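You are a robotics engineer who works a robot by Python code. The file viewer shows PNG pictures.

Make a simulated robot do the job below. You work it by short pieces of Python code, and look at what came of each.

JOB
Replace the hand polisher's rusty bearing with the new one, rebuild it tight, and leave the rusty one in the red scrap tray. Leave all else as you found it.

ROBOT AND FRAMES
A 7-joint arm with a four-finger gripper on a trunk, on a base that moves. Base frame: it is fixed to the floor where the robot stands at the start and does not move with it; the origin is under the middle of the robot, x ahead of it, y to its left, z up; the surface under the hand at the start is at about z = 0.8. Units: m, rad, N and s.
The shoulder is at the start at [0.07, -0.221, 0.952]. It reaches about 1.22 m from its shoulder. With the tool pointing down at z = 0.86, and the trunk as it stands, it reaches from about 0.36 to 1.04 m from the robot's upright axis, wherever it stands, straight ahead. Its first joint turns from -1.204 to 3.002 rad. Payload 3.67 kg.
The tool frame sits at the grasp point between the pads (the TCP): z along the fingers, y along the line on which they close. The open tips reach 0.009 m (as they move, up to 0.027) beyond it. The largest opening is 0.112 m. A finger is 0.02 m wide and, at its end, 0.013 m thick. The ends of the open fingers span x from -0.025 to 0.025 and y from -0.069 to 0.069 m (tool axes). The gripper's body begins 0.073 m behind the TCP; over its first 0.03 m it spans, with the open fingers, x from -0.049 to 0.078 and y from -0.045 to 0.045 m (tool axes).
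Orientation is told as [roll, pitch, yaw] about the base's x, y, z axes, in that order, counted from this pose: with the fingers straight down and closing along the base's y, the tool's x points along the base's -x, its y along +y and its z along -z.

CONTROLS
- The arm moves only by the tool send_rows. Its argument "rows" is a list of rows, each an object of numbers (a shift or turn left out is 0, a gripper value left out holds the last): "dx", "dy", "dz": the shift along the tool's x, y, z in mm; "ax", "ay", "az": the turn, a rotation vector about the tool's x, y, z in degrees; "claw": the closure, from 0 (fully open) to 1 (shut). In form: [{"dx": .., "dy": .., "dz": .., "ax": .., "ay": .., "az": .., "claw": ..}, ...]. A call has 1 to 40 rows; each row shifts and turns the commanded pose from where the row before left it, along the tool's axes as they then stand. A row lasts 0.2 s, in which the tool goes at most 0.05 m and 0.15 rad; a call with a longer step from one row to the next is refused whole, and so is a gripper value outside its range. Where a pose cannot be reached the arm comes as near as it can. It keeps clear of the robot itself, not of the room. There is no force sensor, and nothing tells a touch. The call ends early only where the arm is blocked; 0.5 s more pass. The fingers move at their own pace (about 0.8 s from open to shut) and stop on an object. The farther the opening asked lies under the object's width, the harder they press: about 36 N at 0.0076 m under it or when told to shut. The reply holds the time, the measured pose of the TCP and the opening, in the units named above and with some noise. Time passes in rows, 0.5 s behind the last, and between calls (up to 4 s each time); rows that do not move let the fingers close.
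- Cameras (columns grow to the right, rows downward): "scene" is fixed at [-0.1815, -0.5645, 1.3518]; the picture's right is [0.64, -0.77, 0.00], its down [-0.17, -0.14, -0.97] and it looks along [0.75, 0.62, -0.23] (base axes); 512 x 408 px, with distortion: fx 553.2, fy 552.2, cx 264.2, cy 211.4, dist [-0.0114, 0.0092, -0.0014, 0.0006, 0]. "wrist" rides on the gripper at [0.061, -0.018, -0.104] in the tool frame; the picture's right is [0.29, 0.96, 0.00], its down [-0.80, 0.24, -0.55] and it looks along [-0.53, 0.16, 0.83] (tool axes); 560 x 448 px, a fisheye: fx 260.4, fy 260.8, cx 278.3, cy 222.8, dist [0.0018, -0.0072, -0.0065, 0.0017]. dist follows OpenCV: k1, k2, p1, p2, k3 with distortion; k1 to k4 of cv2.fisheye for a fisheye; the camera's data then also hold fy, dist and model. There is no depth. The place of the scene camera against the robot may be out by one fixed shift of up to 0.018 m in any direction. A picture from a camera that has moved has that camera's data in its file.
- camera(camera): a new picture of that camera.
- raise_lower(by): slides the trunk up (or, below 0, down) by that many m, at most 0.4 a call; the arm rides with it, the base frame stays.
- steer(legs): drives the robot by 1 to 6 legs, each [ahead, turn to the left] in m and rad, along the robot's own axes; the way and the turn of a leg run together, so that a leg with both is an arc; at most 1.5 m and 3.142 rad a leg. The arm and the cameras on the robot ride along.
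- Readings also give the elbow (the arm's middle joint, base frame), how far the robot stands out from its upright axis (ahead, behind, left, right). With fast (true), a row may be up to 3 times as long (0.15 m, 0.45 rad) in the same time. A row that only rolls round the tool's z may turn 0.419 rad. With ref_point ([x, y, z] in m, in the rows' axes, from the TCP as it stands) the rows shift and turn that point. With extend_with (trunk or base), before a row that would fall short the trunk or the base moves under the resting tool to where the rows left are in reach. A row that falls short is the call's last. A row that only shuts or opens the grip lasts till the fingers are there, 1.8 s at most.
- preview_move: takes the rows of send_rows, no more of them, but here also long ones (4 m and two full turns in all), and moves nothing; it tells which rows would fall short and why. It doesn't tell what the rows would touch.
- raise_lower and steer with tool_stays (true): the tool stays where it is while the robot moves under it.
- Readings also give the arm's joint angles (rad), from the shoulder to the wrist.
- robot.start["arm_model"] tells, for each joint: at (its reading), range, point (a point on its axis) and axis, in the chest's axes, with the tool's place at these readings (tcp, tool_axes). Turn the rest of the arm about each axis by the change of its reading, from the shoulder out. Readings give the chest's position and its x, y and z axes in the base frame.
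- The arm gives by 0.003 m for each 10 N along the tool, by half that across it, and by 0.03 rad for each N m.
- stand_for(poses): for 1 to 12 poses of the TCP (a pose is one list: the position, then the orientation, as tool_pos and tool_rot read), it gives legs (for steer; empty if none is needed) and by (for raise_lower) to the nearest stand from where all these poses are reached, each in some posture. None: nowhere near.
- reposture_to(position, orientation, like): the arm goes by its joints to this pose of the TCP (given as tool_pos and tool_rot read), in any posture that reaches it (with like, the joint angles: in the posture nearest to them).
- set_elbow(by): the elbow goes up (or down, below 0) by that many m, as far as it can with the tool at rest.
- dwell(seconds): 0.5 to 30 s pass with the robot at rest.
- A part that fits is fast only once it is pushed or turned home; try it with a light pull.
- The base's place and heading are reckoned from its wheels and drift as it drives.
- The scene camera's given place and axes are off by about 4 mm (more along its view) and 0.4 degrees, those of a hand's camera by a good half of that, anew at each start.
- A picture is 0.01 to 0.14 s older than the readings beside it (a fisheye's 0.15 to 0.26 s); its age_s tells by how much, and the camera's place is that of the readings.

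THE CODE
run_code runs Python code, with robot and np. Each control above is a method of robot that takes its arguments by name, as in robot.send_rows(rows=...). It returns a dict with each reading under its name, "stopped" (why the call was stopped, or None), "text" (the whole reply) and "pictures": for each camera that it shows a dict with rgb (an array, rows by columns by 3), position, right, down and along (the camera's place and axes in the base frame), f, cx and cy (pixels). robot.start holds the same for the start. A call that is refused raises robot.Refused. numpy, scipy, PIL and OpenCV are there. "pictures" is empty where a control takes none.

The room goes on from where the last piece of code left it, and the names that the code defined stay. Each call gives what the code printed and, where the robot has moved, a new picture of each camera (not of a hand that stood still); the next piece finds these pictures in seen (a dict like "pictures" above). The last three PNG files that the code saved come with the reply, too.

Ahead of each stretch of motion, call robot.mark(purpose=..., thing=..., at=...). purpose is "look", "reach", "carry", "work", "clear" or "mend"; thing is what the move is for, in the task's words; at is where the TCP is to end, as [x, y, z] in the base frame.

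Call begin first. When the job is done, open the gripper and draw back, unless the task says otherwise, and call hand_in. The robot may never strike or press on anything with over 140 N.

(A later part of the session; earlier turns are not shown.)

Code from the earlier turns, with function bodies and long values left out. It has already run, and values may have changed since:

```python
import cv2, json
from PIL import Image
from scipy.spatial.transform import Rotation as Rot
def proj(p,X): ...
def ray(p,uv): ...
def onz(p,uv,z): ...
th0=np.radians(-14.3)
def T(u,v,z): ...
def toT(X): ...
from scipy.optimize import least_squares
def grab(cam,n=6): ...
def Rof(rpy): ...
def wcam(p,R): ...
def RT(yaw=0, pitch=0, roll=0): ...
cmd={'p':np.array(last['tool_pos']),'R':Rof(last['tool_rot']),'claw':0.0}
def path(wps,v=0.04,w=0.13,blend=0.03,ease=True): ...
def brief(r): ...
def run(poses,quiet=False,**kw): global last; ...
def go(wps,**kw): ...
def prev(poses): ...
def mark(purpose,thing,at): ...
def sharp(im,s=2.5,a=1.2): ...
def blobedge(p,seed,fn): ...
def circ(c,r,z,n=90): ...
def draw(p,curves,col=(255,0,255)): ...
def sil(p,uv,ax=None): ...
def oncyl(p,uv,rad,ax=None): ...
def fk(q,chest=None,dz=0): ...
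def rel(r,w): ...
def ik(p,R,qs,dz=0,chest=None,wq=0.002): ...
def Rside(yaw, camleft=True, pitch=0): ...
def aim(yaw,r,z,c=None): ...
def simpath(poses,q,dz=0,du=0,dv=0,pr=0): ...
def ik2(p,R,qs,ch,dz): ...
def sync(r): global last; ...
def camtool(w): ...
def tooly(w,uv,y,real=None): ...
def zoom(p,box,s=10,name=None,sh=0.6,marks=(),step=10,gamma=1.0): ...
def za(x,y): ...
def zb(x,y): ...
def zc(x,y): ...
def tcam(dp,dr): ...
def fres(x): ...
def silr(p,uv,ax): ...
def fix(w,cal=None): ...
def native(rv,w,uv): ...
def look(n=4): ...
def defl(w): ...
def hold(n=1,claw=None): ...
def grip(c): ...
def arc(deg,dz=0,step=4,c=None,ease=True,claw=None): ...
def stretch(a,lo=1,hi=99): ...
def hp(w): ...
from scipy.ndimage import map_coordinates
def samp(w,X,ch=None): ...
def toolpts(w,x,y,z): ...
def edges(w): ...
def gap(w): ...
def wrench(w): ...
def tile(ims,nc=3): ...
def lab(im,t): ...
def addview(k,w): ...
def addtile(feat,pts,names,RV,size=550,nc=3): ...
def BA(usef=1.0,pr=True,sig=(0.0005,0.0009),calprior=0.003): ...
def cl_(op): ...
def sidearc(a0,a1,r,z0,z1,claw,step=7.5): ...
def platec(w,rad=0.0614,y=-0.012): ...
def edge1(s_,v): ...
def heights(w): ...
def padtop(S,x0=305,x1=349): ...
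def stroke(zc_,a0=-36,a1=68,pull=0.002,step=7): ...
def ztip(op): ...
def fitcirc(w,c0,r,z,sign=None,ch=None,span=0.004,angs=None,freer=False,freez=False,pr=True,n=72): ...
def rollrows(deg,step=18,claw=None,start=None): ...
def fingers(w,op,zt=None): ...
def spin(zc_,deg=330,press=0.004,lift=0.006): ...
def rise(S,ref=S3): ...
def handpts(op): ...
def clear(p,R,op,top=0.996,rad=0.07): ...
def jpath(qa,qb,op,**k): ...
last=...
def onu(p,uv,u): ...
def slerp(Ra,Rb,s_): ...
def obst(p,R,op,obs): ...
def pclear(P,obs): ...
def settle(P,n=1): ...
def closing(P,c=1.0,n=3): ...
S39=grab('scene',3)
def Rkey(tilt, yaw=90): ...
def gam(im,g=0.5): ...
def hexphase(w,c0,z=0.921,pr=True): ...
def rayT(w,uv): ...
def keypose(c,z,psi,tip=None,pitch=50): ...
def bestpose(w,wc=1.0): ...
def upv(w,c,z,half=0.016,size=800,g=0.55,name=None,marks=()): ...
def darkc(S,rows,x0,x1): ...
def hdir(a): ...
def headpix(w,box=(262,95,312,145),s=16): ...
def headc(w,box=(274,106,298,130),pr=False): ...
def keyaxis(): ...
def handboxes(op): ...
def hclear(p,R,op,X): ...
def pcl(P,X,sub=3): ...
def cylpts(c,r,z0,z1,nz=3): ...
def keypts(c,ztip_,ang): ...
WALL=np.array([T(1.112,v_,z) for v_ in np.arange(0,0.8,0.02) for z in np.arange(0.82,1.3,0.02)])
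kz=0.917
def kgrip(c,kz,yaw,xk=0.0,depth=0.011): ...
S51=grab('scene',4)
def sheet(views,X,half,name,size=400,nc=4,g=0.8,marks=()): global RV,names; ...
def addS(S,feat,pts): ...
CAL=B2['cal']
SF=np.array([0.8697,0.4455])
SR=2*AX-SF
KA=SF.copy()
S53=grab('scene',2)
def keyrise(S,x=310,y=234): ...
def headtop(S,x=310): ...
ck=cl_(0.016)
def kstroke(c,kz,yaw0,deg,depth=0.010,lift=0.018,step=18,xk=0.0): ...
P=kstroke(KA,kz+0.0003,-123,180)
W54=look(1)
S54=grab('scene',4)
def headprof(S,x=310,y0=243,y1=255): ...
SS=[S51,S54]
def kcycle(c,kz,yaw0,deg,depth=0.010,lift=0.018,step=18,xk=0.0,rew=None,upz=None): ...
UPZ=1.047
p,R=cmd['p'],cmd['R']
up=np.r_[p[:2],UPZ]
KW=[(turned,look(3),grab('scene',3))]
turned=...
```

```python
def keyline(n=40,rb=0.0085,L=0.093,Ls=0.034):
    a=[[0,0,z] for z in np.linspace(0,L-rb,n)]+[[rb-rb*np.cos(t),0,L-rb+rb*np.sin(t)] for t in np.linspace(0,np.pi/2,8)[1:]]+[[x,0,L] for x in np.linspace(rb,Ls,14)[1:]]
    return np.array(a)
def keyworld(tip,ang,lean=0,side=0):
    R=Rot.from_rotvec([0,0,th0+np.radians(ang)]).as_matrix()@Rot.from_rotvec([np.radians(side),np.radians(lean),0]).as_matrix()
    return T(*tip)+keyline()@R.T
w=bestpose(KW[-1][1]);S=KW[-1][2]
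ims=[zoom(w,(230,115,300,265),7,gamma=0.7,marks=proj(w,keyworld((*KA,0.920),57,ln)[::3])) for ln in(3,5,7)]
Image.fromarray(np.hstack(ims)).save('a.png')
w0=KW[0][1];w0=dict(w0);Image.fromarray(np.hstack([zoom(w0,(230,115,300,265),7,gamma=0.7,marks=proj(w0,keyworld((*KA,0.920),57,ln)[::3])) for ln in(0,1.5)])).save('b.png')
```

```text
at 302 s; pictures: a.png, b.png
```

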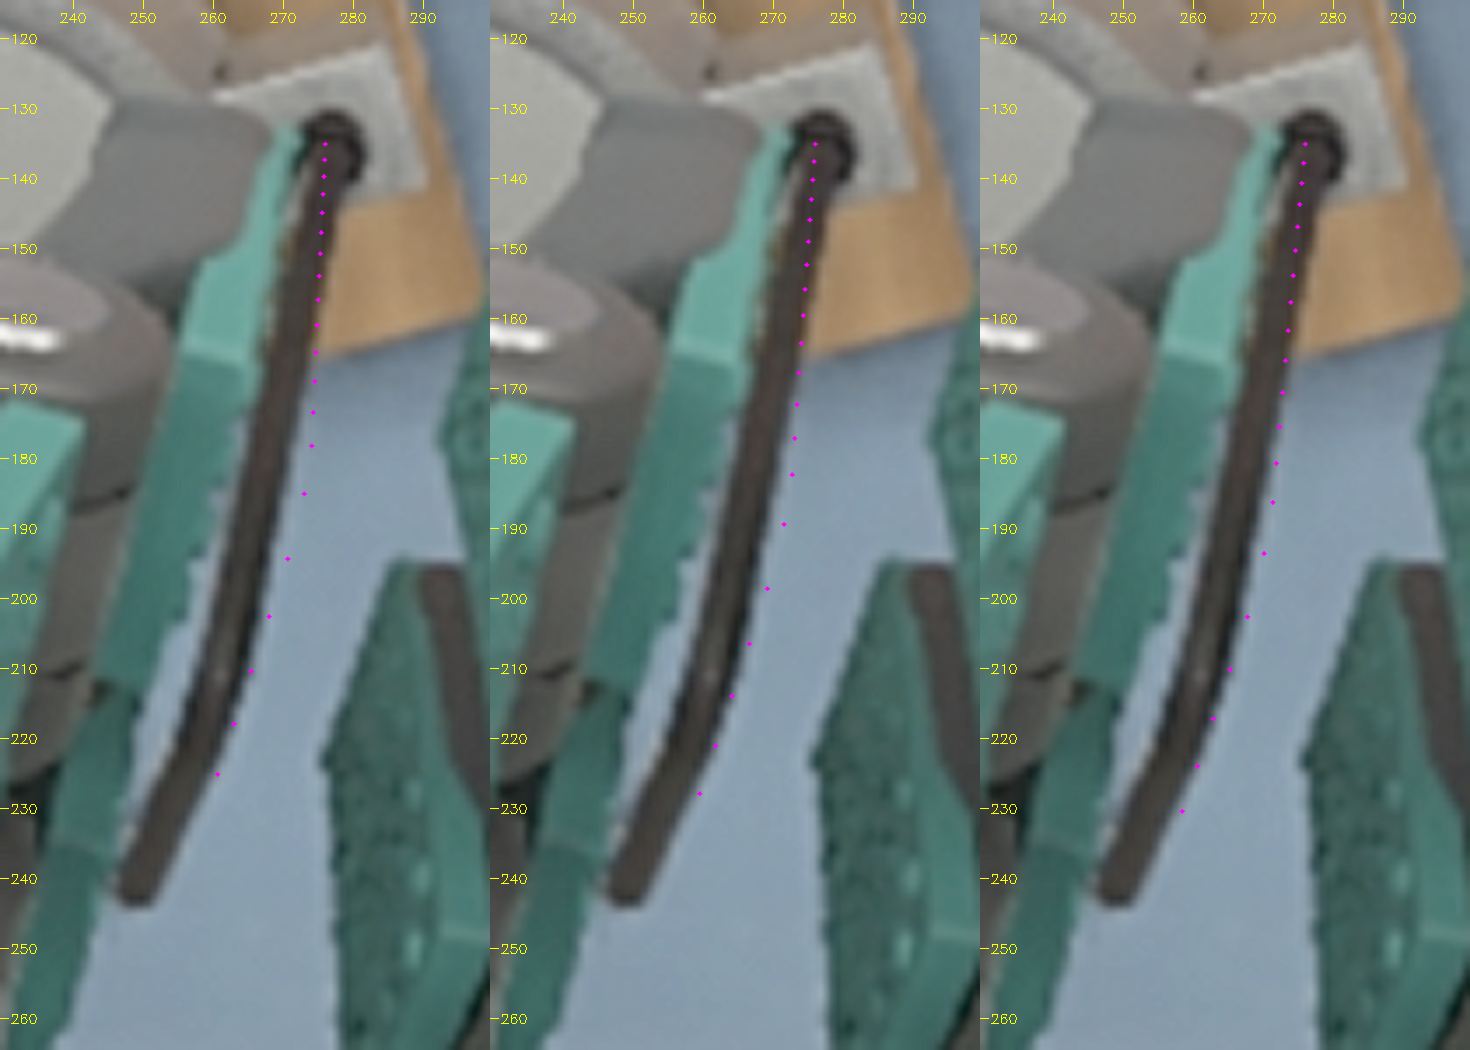

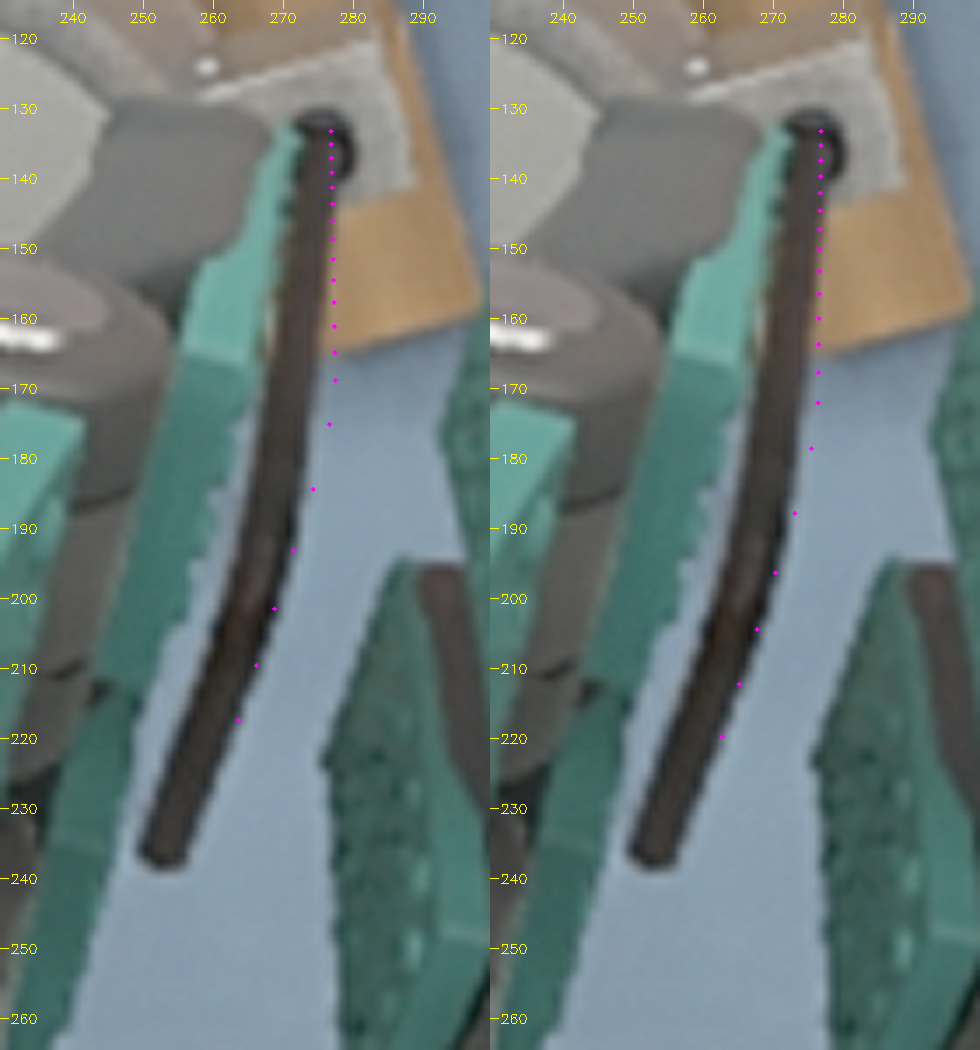

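```python
def sproj(S,X): return proj(S,X)-proj(S,T(*SF,0.9185))+np.array([309.88,251.1])
def darkcentre(p,uvs,half,gate=None):
    """snap curve points sideways to the middle of the dark line"""
    g=p['rgb'].astype(float).mean(2);out=[]
    for i in range(len(uvs)):
        t=uvs[min(i+1,len(uvs)-1)]-uvs[max(i-1,0)];t/=np.linalg.norm(t)+1e-9;n=np.array([-t[1],t[0]]);s_=np.linspace(-half,half,41)
        v=map_coordinates(g,[uvs[i,1]+s_*n[1],uvs[i,0]+s_*n[0]],order=1);bg=min(v[:3].mean(),v[-3:].mean());d=np.clip(bg*0.8-v,0,None)
        out.append(uvs[i]+n*(d*s_).sum()/d.sum() if d.sum()>20 else [np.nan,np.nan])
    return np.array(out)
def curvedist(C,u):
    a=C[:-1];b=C[1:];t=np.clip(((u-a)*(b-a)).sum(1)/((b-a)**2).sum(1),0,1);q=a+t[:,None]*(b-a);i=np.argmin(np.linalg.norm(q-u,axis=1));d=(b-a)[i]
    return np.cross(d/np.linalg.norm(d),u-q[i])
data={1020:(KW[0],dict(w=[(273.8,150),(271.6,165),(269.5,180),(266.3,195),(261.3,210),(256.5,225)],we=(252.5,238),ws=(275.3,135.5),s=[(310.45,220),(310.4,230),(310.1,240)],st=213.2),57),
      1380:(KW[2],dict(w=[(273.8,150),(270.6,165),(267.4,180),(264.5,195),(261,210),(256.5,225)],we=(248.8,243.3),ws=(276.7,135.6),s=[(310.1,220),(310.1,230),(310.0,240)],st=213.7),57)}
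for k,((t,w_,S_),D,ang) in data.items():
    w_=fix(w_)
    def f(x):
        K=keyworld(x[:3],ang+x[3],x[4],x[5]);C=proj(w_,K)+x[6:8];o=[curvedist(C,np.array(u))/0.4 for u in D['w']]
        o+=list((C[-1]-D['we'])/0.6);o+=list((C[2]-D['ws'])/0.6);Cs=sproj(S_,K);o+=[curvedist(Cs,np.array(u))/0.2 for u in D['s']];o.append((Cs[:,1].min()-0.9-D['st'])/0.3)
        return np.r_[o,(x[:2]-KA)/0.0007,x[6:8]/1.5]
    s=least_squares(f,[*KA,0.92,0,5,0,0,0],x_scale=[.001,.001,.001,1,1,1,1,1]);print(k,np.round(s.x,4),np.round(s.fun,1))
xk=s.x
print(sproj(S51,keyworld((*KA,0.917),117,1))[[39,47,59]])
Image.fromarray(np.hstack([zoom(S,(303,240,317,256),24,gamma=0.7) for S in [S39,S51,S54,KW[0][2],KW[1][2],KW[2][2]]][:3])).save('a.png')
Image.fromarray(np.hstack([zoom(S,(303,240,317,256),24,gamma=0.7) for S in [KW[0][2],KW[1][2],KW[2][2]]])).save('b.png')
```

```text
1020 [ 0.8699  0.4451  0.9215 -0.9972 12.3589  0.8688  0.3573  0.5567] [ 0.2 -0.8 -1.9 -0.3  1.9  0.3 -0.6 -1.3  1.7  0.8  0.4  0.7 -0.4 -0.7  0.4 -0.6  0.2  0.4]
1380 [ 0.8696  0.4448  0.9221 -1.584  20.0067  1.0663  0.0784 -2.7362] [ 0.  -0.   0.1 -0.5  0.3 -0.1  0.1 -0.4  0.2  1.2  0.2  0.2 -0.3 -0.  -0.2 -1.   0.1 -1.8]
[[310.0035 220.0787]
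 [306.2255 216.4767]
 [297.7849 215.632 ]]
at 302 s; pictures: a.png, b.png
```

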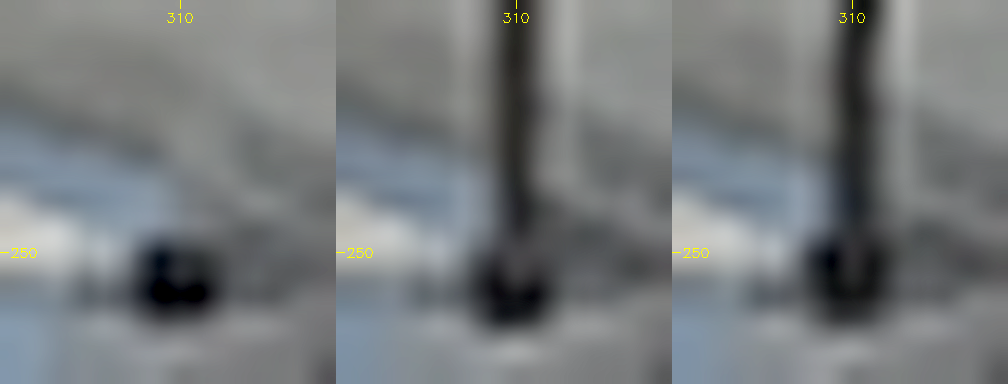

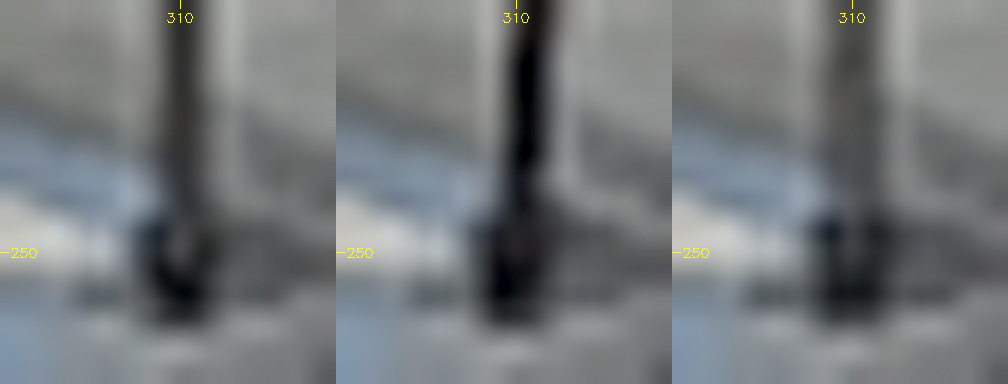

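```python
def Rk_(ang,lean,side): return Rot.from_rotvec([0,0,th0+np.radians(ang)]).as_matrix()@Rot.from_rotvec([np.radians(side),np.radians(lean),0]).as_matrix()
K=Rk_(57+xk[3],20.0,xk[5]);tipw=T(*xk[:3])
Rg=K@np.diag([-1.,1,-1]);TIP2=np.array([0.014,0,0.1075]);pg=tipw-Rg@TIP2
KP=keyworld(xk[:3],57+xk[3],20,xk[5])
P=path([(pg-Rg[:,2]*0.017,Rg,ck),(pg,Rg,ck,0.012)],v=0.025,blend=0.004,ease=False)
print(len(P),pcl(P,KP),toT(pg));r=prev(P)
if 'every row' in r['text']:
    mark('mend','hex key',pg)
    run(closing(P+[P[-1]],n=4))
    W55=look(2);wrench(W55)
    zoom(W55,(230,85,330,265),6,'a.png',marks=proj(W55,np.array([W55['tp']+W55['tR']@TIP2])),gamma=0.7)
```

```text
5 [9, 8, 8, 8, 8] [0.8995 0.4848 1.0183]
every row is in reach
t 304.2 stop None T [0.9009 0.4841 1.0183] ypr [ 55.8 -20.2   1.6] err mm [ 1.5 -0.7  0. ] deg [0.1 0.5 0.1] open 0.0052 q [1.831, 0.45, 0.988, 1.836, 1.827, 1.395, -2.869] trunk [-0.8, 0.04]
tool-axes defl mm [-0.85 -1.8  -1.15] [-0.25 -1.57 -0.14] deg [-0.33  0.14 -0.29] [-0.41  0.23 -0.21]
at 304 s; pictures: scene, wrist, a.png
```

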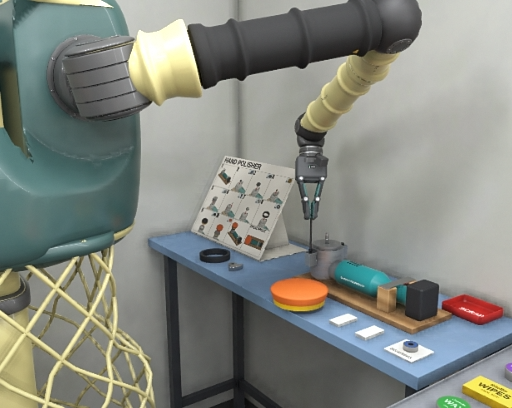

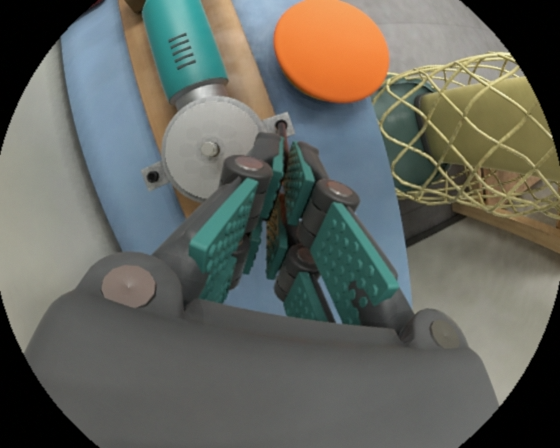

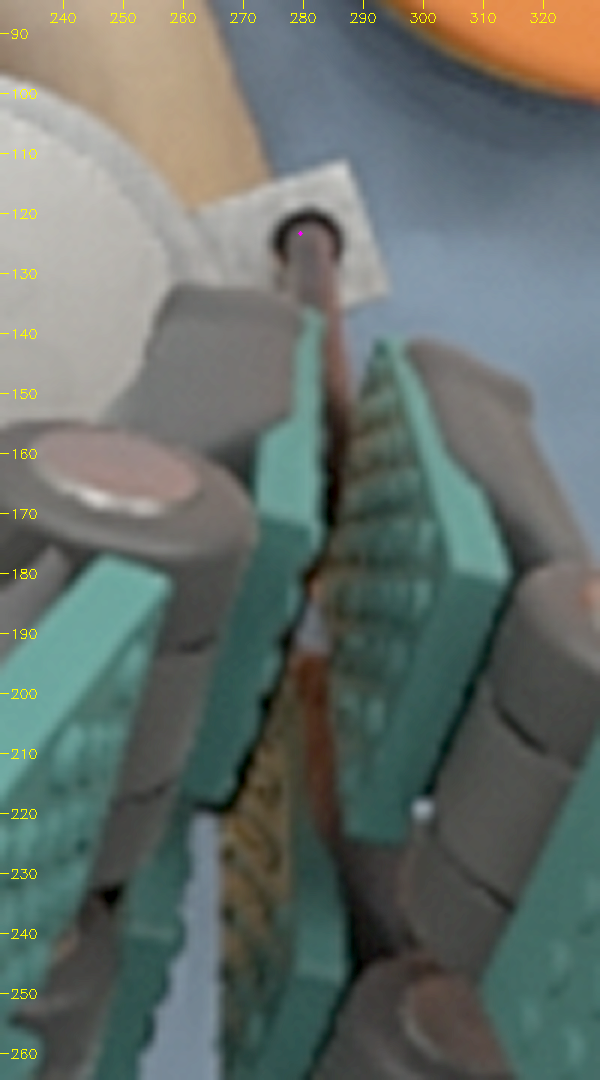

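```python
TIP2=np.array([0.0137,0.0005,0.1075])
def kp(c,z,yaw,tip=None):
    R=RT(yaw);return T(c[0],c[1],z)-R@(TIP2 if tip is None else tip),R
def pivot(tipw,Rb,n,claw=1.0,tip=None,dz=0):
    tip=TIP2 if tip is None else tip;Ra=cmd['R'];t0=cmd['p']+Ra@tip;wt=np.ones(n);wt[0]=wt[-1]=0.5;out=[]
    for s_ in np.cumsum(wt)/wt.sum():
        R=slerp(Ra,Rb,min(s_,1));out.append((t0+(tipw-t0)*s_-R@tip,R,claw))
    return out
mark('carry','hex key',kp(KA,0.94,56)[0])
P=pivot(T(*KA,0.9215),RT(56),6);P+=[(kp(KA,z,56)[0],RT(56),1.0) for z in(0.925,0.932,0.94,0.942,0.942)]
run(P)
W56=look(4);wrench(W56);S56=grab('scene',6);w=bestpose(W56)
a=zoom(w,(255,95,310,165),12,marks=proj(w,np.array([w['tp']+w['tR']@TIP2,T(*KA,0.925)])),gamma=0.7)
Image.fromarray(np.hstack([a,zoom(S56,(300,228,320,256),30,gamma=0.7)])).save('a.png')
```

```text
t 306.6 stop None T [0.8778 0.4545 1.0493] ypr [55.9 -0.2  0.1] err mm [ 0.1 -2.1 -0.2] deg [-0.1  0.2 -0.1] open 0.0052 q [1.885, 0.691, 1.021, 2.075, 1.628, 1.161, -2.808] trunk [-0.8, 0.04]
tool-axes defl mm [-0.26 -2.92  0.43] [ 1.68 -1.21  0.2 ] deg [0.   0.31 0.06] [-0.11  0.23  0.1 ]
at 307 s; pictures: scene, wrist, a.png
```

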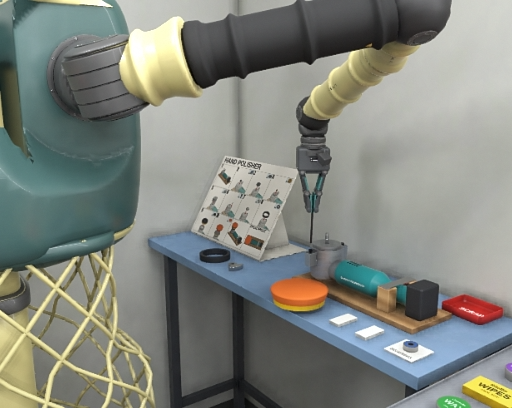

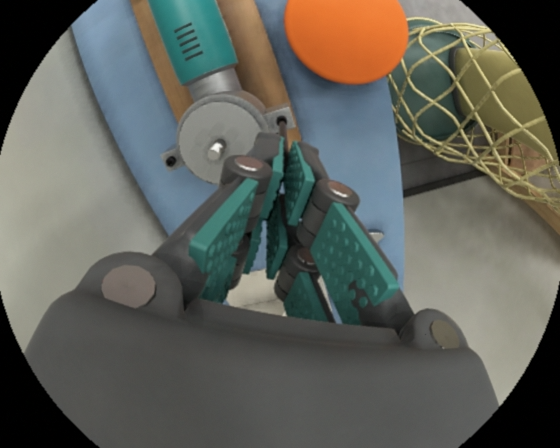

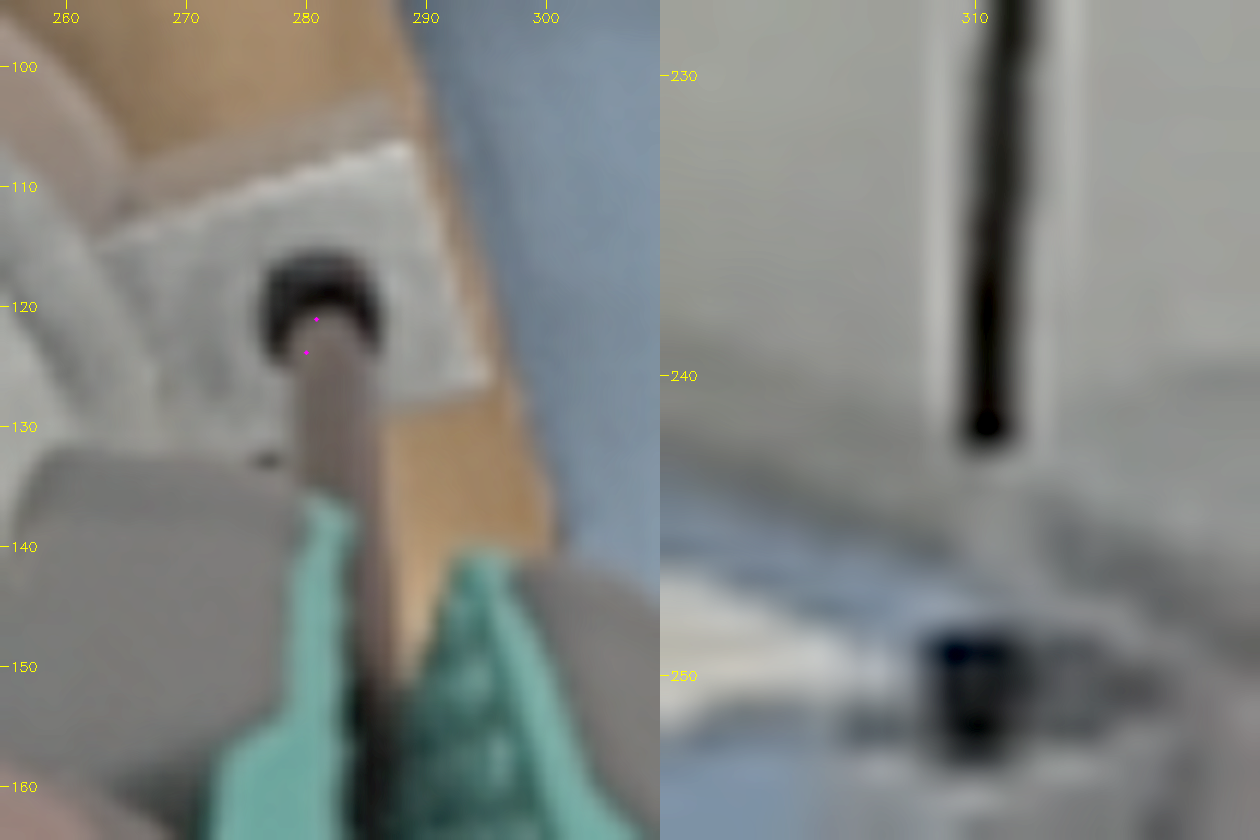

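```python
def tipfrom(px,z=0.1075):
    c=tcam(CAL['dp'],CAL['dr']);d=ray(c,px);return c['position']+d*(z-c['position'][2])/d[2]
TIP2=tipfrom((282.0,123.3));print(TIP2)
def findhead(w,c0,zh,angs=np.arange(-115,116,10),pr=True):
    g=w['rgb'].astype(float).mean(2);c=np.array(c0,float)
    def model(c): return np.vstack([proj(w,circ(c,0.0049,zh-0.0004,48)),proj(w,circ(c,0.0049,zh-0.0056,48))])
    D=np.array([[np.sin(a+0.2),-np.cos(a+0.2)] for a in np.radians(angs)])
    def hull(c,o):
        M=model(c);h=cv2.convexHull(M.astype(np.float32))[:,0].astype(float);a=h;b=np.roll(h,-1,0);out=[]
        for d in D:
            den=np.cross(d,b-a);t=np.cross(a-o,b-a)/(den+1e-12);s_=np.cross(a-o,d)/(den+1e-12);m=(s_>=0)&(s_<=1)&(t>0);out.append(t[m].max() if m.any() else 0)
        return np.array(out)
    # coarse: darkest ring
    best=None
    for du in np.arange(-0.004,0.0041,0.0005):
        for dv in np.arange(-0.004,0.0041,0.0005):
            o=proj(w,T(c0[0]+du,c0[1]+dv,zh-0.003));rr=0.0049/np.linalg.norm(T(*c0,zh)-w['position'])*260
            vi=map_coordinates(g,(o+D*(rr-1.3)).T[::-1],order=1);vo=map_coordinates(g,(o+D*(rr+1.5)).T[::-1],order=1);sc_=np.clip(vo-vi,-20,60).mean()
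            if best is None or sc_>best[0]: best=(sc_,np.array(c0)+[du,dv])
    c=best[1]
    for it in range(2):
        o=model(c).mean(0);t0=hull(c,o);E=[]
        for d,t in zip(D,t0):
            s_=np.linspace(t-1.8,t+1.8,37);v=map_coordinates(g,(o+s_[:,None]*d).T[::-1],order=3);lo=v[:14].min();hi=v[-8:].max()
            E.append(s_[-1]-(np.clip((v-lo)/(hi-lo),0,1)*(np.arange(37)>=np.argmin(v[:14]))).mean()*3.6 if hi-lo>25 else np.nan)
        E=np.array(E);m=~np.isnan(E)
        s=least_squares(lambda x:np.r_[(hull(x[:2],o)+x[2]-E)[m],x[2]/0.3*0.15],[*c,0],loss='cauchy',f_scale=0.2,diff_step=2e-5,x_scale=[0.001,0.001,1]);c=s.x[:2]
    if pr: print('head',np.round(c,4),'n',m.sum(),'mad',np.median(np.abs(s.fun)).round(2),'bias',s.x[2].round(2))
    return c
c=findhead(w,KA,0.925);print(toT(w['tp']+w['tR']@TIP2))
YS=-268
def kroll(c0,z0,y0,c1,z1,y1,step=23,zmid=None):
    n=max(2,int(np.ceil(abs(y1-y0)/step)));wt=np.ones(n+1);wt[0]=wt[-1]=0.5;out=[]
    for s_ in np.cumsum(wt)/wt.sum():
        p,R=kp(np.array(c0)+(np.array(c1)-c0)*s_,z0+(z1-z0)*s_,y0+(y1-y0)*s_);out.append((p,R,1.0))
    return out
P=[]
ys=np.linspace(56,YS,17)
for i,y in enumerate(ys[1:]):
    s_=(i+1)/16;m=np.clip((s_-0.12)/0.72,0,1);m=m*m*(3-2*m)
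    z=np.interp(s_,[0,0.12,0.25,0.72,0.88,1],[0.942,0.965,0.976,0.976,0.95,0.933]);p,R=kp(KA+(SR-KA)*m,z,y);P.append((p,R,1.0))
print([np.round(toT(p+R@TIP2),3).tolist() for p,R,c in P]);print(pcl(P,WALL));r=prev(P)
```

```text
[0.0146 0.0019 0.1075]
head [0.8694 0.4458] n 24 mad 0.06 bias -0.35
[0.8687 0.4441 0.9418]
[[0.87, 0.445, 0.954], [0.87, 0.446, 0.965], [0.873, 0.446, 0.971], [0.88, 0.446, 0.976], [0.89, 0.446, 0.976], [0.902, 0.446, 0.976], [0.917, 0.446, 0.976], [0.931, 0.446, 0.976], [0.946, 0.446, 0.976], [0.959, 0.446, 0.976], [0.971, 0.446, 0.976], [0.979, 0.446, 0.971], [0.983, 0.446, 0.961], [0.984, 0.446, 0.951], [0.984, 0.446, 0.942], [0.984, 0.446, 0.933]]
[163, 164, 172, 156, 146, 143, 143, 130, 113, 85, 66, 53, 40, 39, 46, 62]
every row is in reach
at 307 s; pictures: scene, wrist
```

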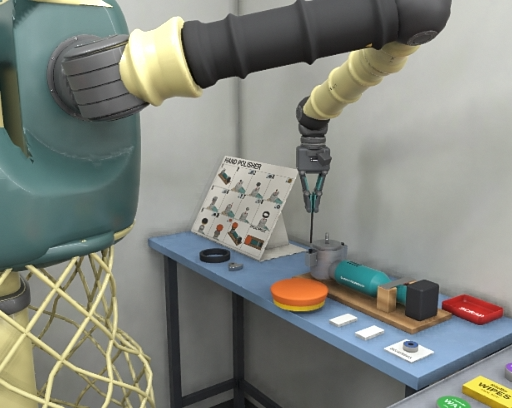

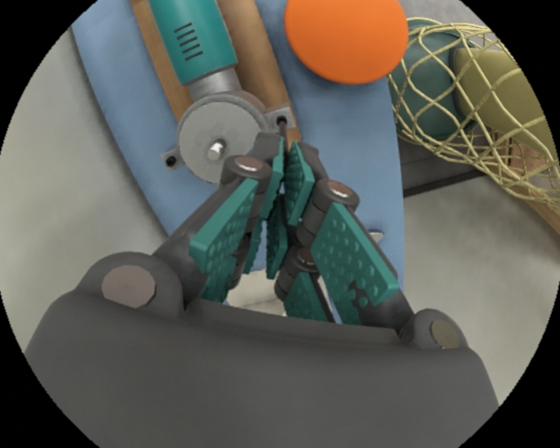

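```python
p,R=kp(SR,0.926,YS);P2=P+[(p,R,1.0)]*3
mark('carry','hex key',p)
run(P2,fast=True)
def aimcheck(c0,zh,name='a.png',n=3):
    w=bestpose(look(n));c=findhead(w,c0,zh);t=toT(w['tp']+w['tR']@TIP2);print('tip',t,'offset mm',np.round((c-t[:2])*1000,2),'tip-cmd',np.round((t-toT(cmd['p']+cmd['R']@TIP2))*1000,1))
    if name: zoom(w,(255,100,310,160),13,name,marks=list(proj(w,circ(c,0.0049,zh,24)))+[proj(w,w['tp']+w['tR']@TIP2)],gamma=0.7)
    return w,c-t[:2]
W57,off=aimcheck(SR,0.9213);S57=grab('scene',6)
zoom(S57,(300,222,352,258),20,'b.png',gamma=0.7);
```

```text
t 310.6 stop None T [0.9858 0.4582 1.0329] ypr [92.1  0.1  0.3] err mm [ 0.7 -2.1 -0.6] deg [0.  0.3 0.1] open 0.0052 q [2.046, 0.438, 0.702, 1.801, 1.941, 0.885, 2.574] trunk [-0.8, 0.04]
head [0.9823 0.4484] n 24 mad 0.07 bias 0.03
tip [0.984  0.4447 0.9258] offset mm [-1.7   3.65] tip-cmd [ 0.3 -0.9 -0.2]
at 311 s; pictures: scene, wrist, a.png, b.png
```

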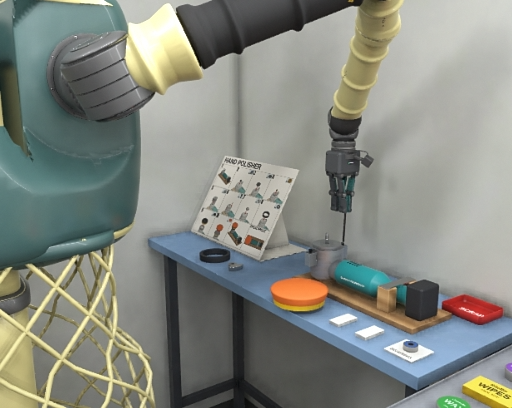

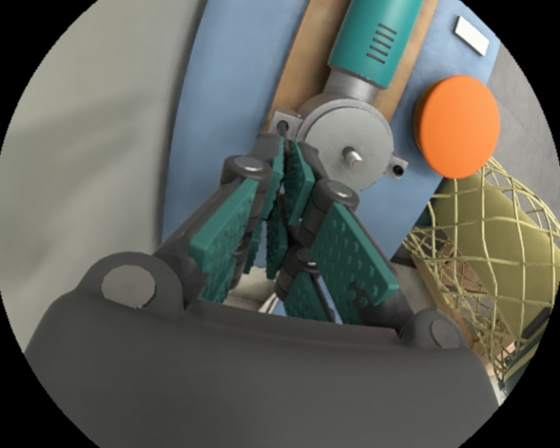

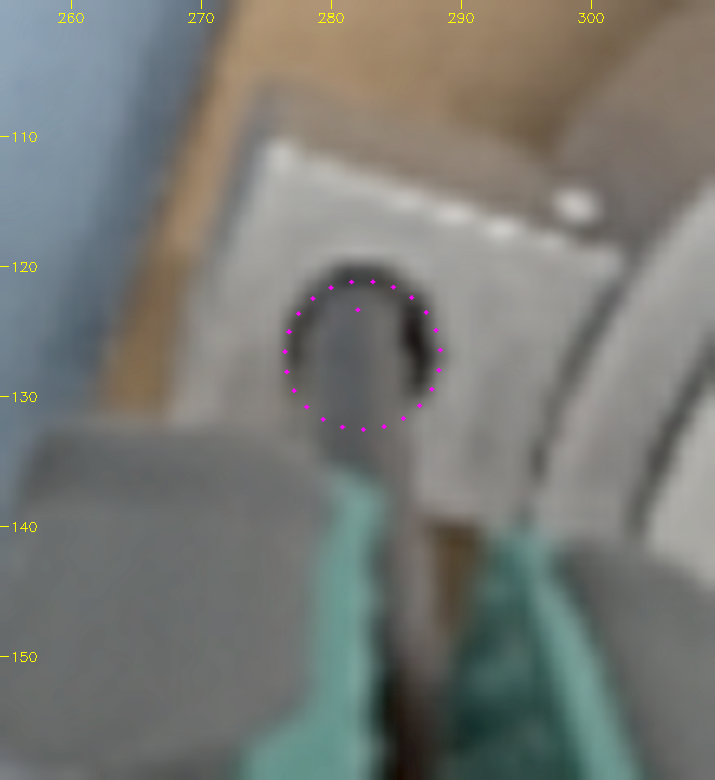

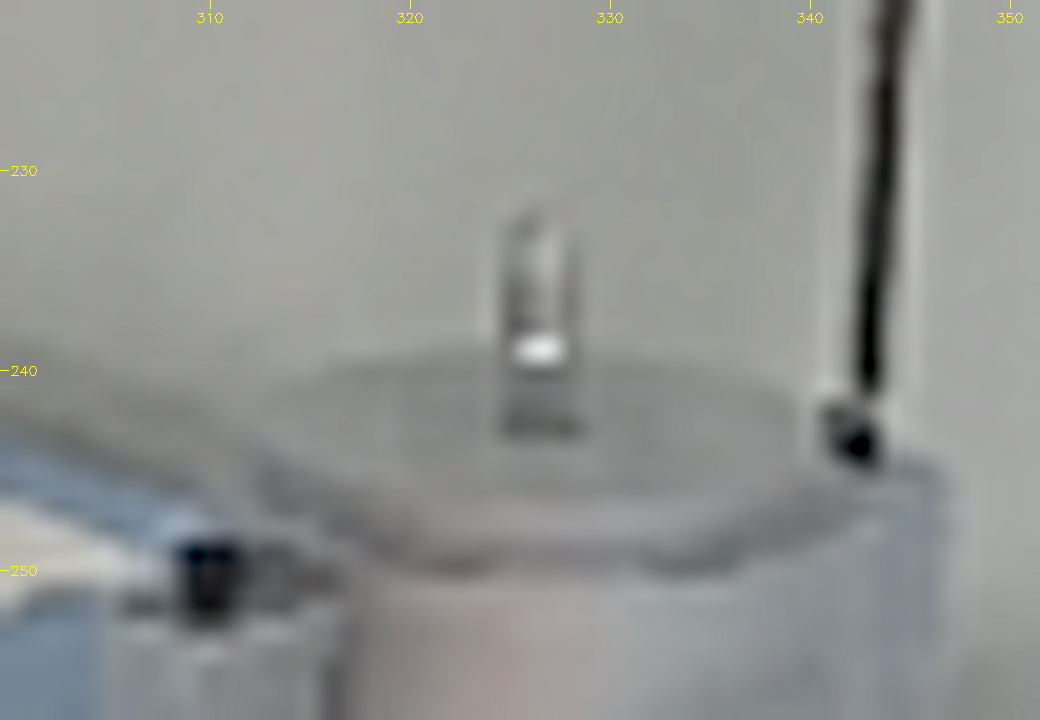

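```python
CR=SR+off
p,R=kp(CR,0.9235,YS);run([(p+[0,0,0.0015],R,1.0),(p,R,1.0),(p,R,1.0),(p,R,1.0)])
W58,off=aimcheck(CR,0.9213);S58=grab('scene',4)
zoom(S58,(330,228,352,252),30,'b.png',gamma=0.7);
```

```text
t 311.6 stop None T [0.9847 0.4627 1.0297] ypr [92.1  0.2  0.3] err mm [ 1.3 -1.3 -1.3] deg [0.2 0.3 0.1] open 0.0052 q [2.042, 0.431, 0.703, 1.805, 1.937, 0.88, 2.583] trunk [-0.8, 0.04]
head [0.9832 0.4481] n 24 mad 0.07 bias -0.22
tip [0.9826 0.4492 0.9223] offset mm [ 0.65 -1.17] tip-cmd [ 0.6 -0.1 -1.2]
at 312 s; pictures: scene, wrist, a.png, b.png
```

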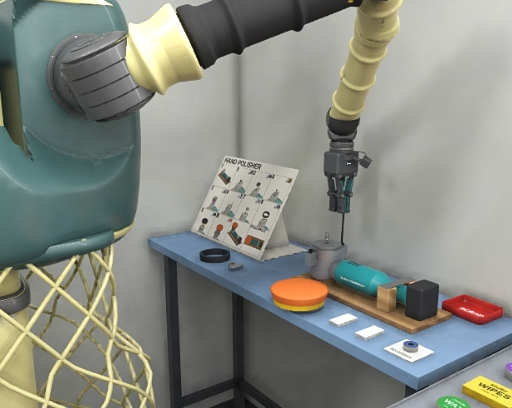

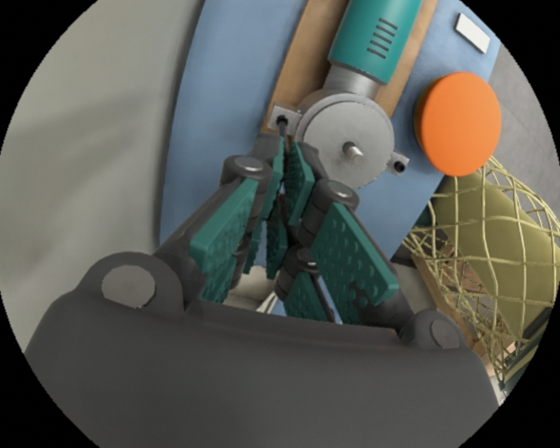

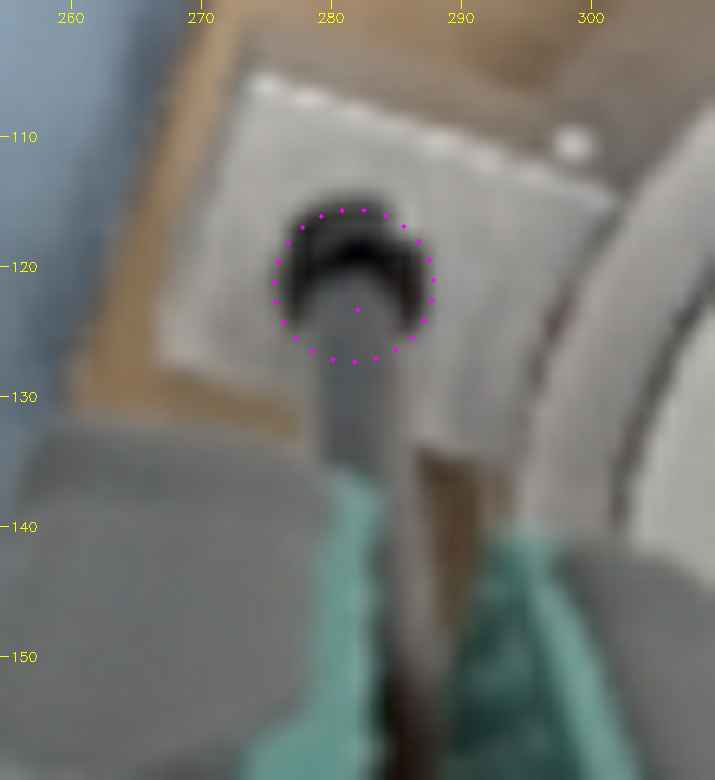

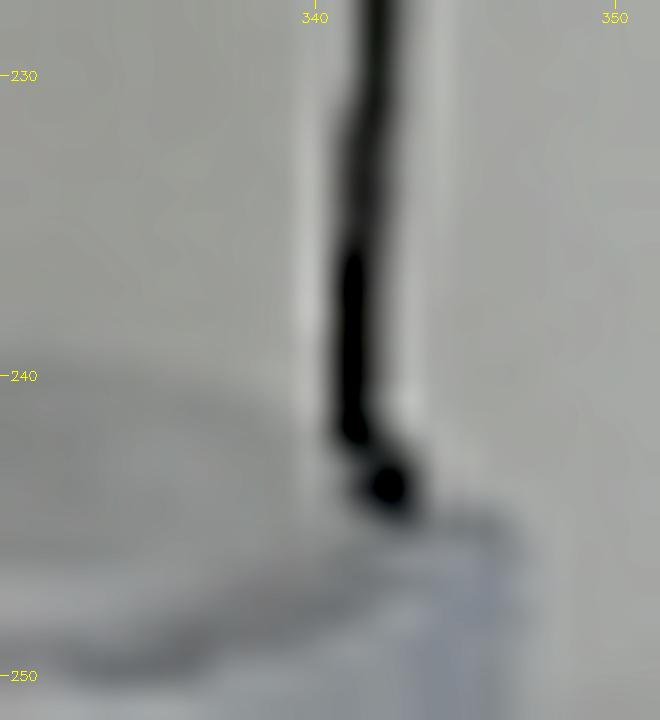

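```python
CR=CR+off
def tipz():
    w=look(1);zs=[toT(w['tp']+w['tR']@TIP2),toT(np.array(last['tool_pos'])+Rof(last['tool_rot'])@TIP2)];c=toT(cmd['p']+cmd['R']@TIP2)
    a=np.degrees(Rot.from_matrix(Rot.from_matrix([w['tR'],Rof(last['tool_rot'])]).mean().as_matrix()@cmd['R'].T).as_rotvec())[2]
    print('tip z',np.round([zs[0][2],zs[1][2]],4),'tip-cmd',np.round((np.mean(zs,0)-c)*1000,1),'twist',round(a,2));return w,np.mean(zs,0)
mark('work','rear screw',kp(CR,0.9175,YS)[0])
run([kp(CR,z,YS)+(1.0,) for z in(0.9232,0.9225,0.920,0.918,0.916,0.916)])
W59,t=tipz()
run(kroll(CR,0.916,YS,CR,0.916,YS+60,step=7))
W60,t=tipz()
Image.fromarray(np.hstack([zoom(w,(255,100,310,160),13,gamma=0.7) for w in(W59,W60)])).save('a.png')
```

```text
t 312.9 stop None T [0.9847 0.4632 1.0291] ypr [92.1 -0.2  0.2] err mm [0.7 0.4 5.6] deg [-0.2  0.2  0.1] open 0.0052 q [2.04, 0.426, 0.7, 1.798, 1.936, 0.881, 2.583] trunk [-0.8, 0.04]
tip z [0.9201 0.9217] tip-cmd [1.5 0.1 4.9] twist 0.11
t 315.3 stop None T [0.9719 0.4555 1.0281] ypr [151.8   0.3   0.1] err mm [ 1.2 -1.2  4.6] deg [ 0.   0.3 -0.2] open 0.0052 q [1.99, 0.508, 0.792, 1.838, 1.834, 0.956, 1.59] trunk [-0.8, 0.04]
tip z [0.9208 0.9205] tip-cmd [ 1.  -0.6  4.7] twist -0.03
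at 315 s; pictures: scene, wrist, a.png
```

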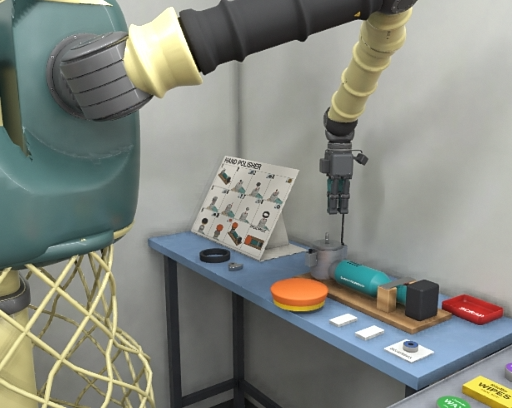

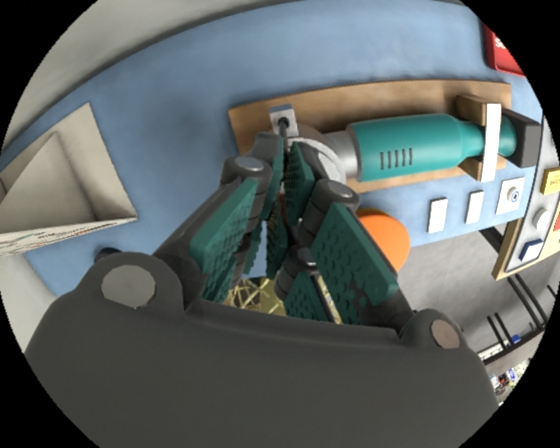

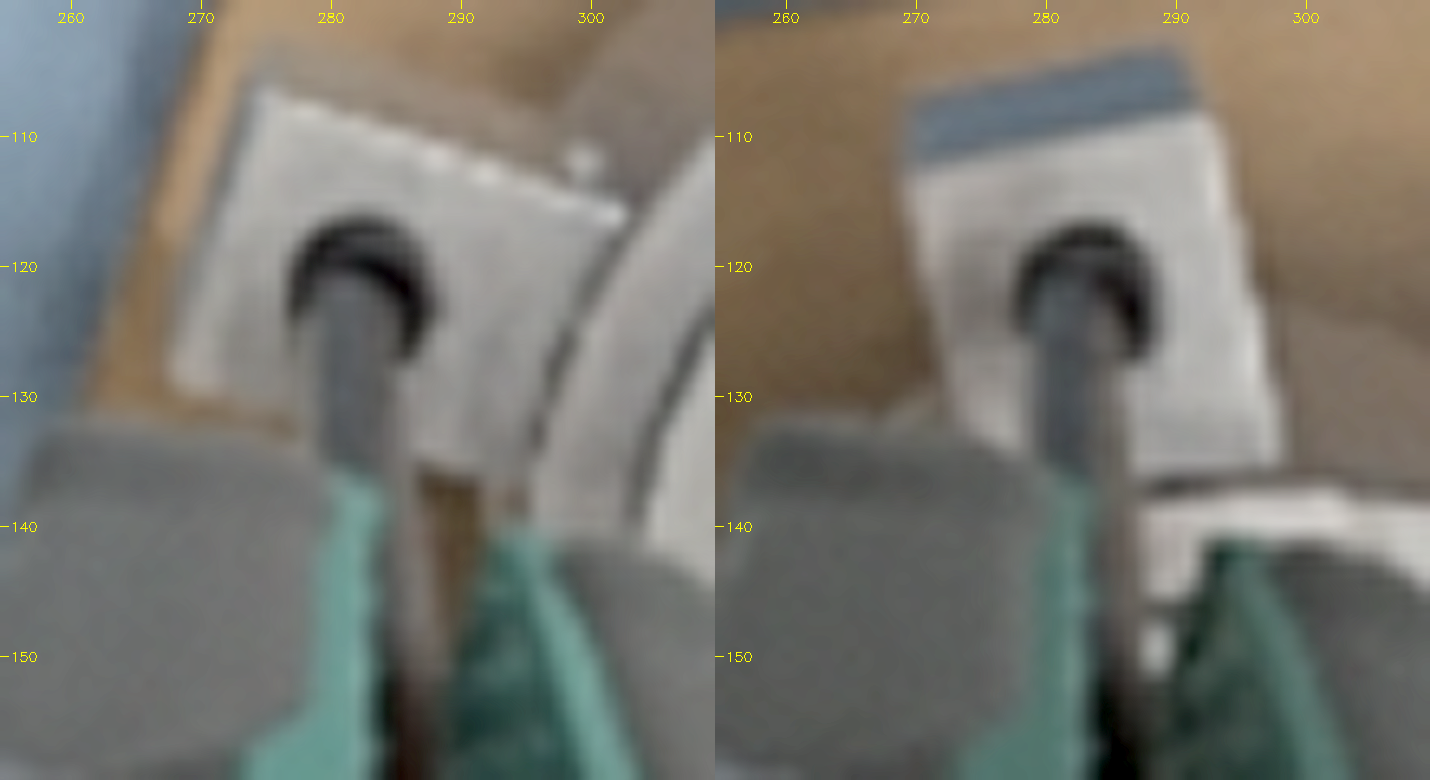

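```python
for w in(W58,W59,W60):
    c=findhead(w,SR,0.9213);t=toT(w['tp']+w['tR']@TIP2);t2=toT(onz(w,(282,123.3),0.9213));d=T(*(c-t2[:2]),0)
    print(np.round(t,4),'offset',np.round(toT(d)[:2]*1000,2),'tool axes',np.round(w['tR'].T@d*1000,2),proj(w,T(*c,0.9213)))
S60=grab('scene',6)
Image.fromarray(np.hstack([zoom(S,(330,205,355,250),18,gamma=0.7) for S in(S39,S57,S58,S60)])).save('a.png')
Image.fromarray(np.hstack([zoom(w,(268,110,296,142),20,gamma=0.55,sh=0.3,step=5) for w in(W56,W57,W58)])).save('b.png')
```

```text
head [0.9832 0.4481] n 24 mad 0.07 bias -0.21
[0.9826 0.4492 0.9223] offset [ 0.72 -1.31] tool axes [ 1.34 -0.67 -0.  ] [281.6912 121.542 ]
head [0.9853 0.4475] n 24 mad 0.05 bias -0.29
[0.9854 0.4482 0.9201] offset [-0.14 -0.5 ] tool axes [0.5  0.16 0.  ] [282.3764 122.7798]
head [0.9839 0.447 ] n 24 mad 0.07 bias -0.27
[0.984  0.448  0.9208] offset [-0.21 -1.  ] tool axes [ 0.28  0.98 -0.  ] [283.2787 123.3198]
at 315 s; pictures: a.png, b.png
```

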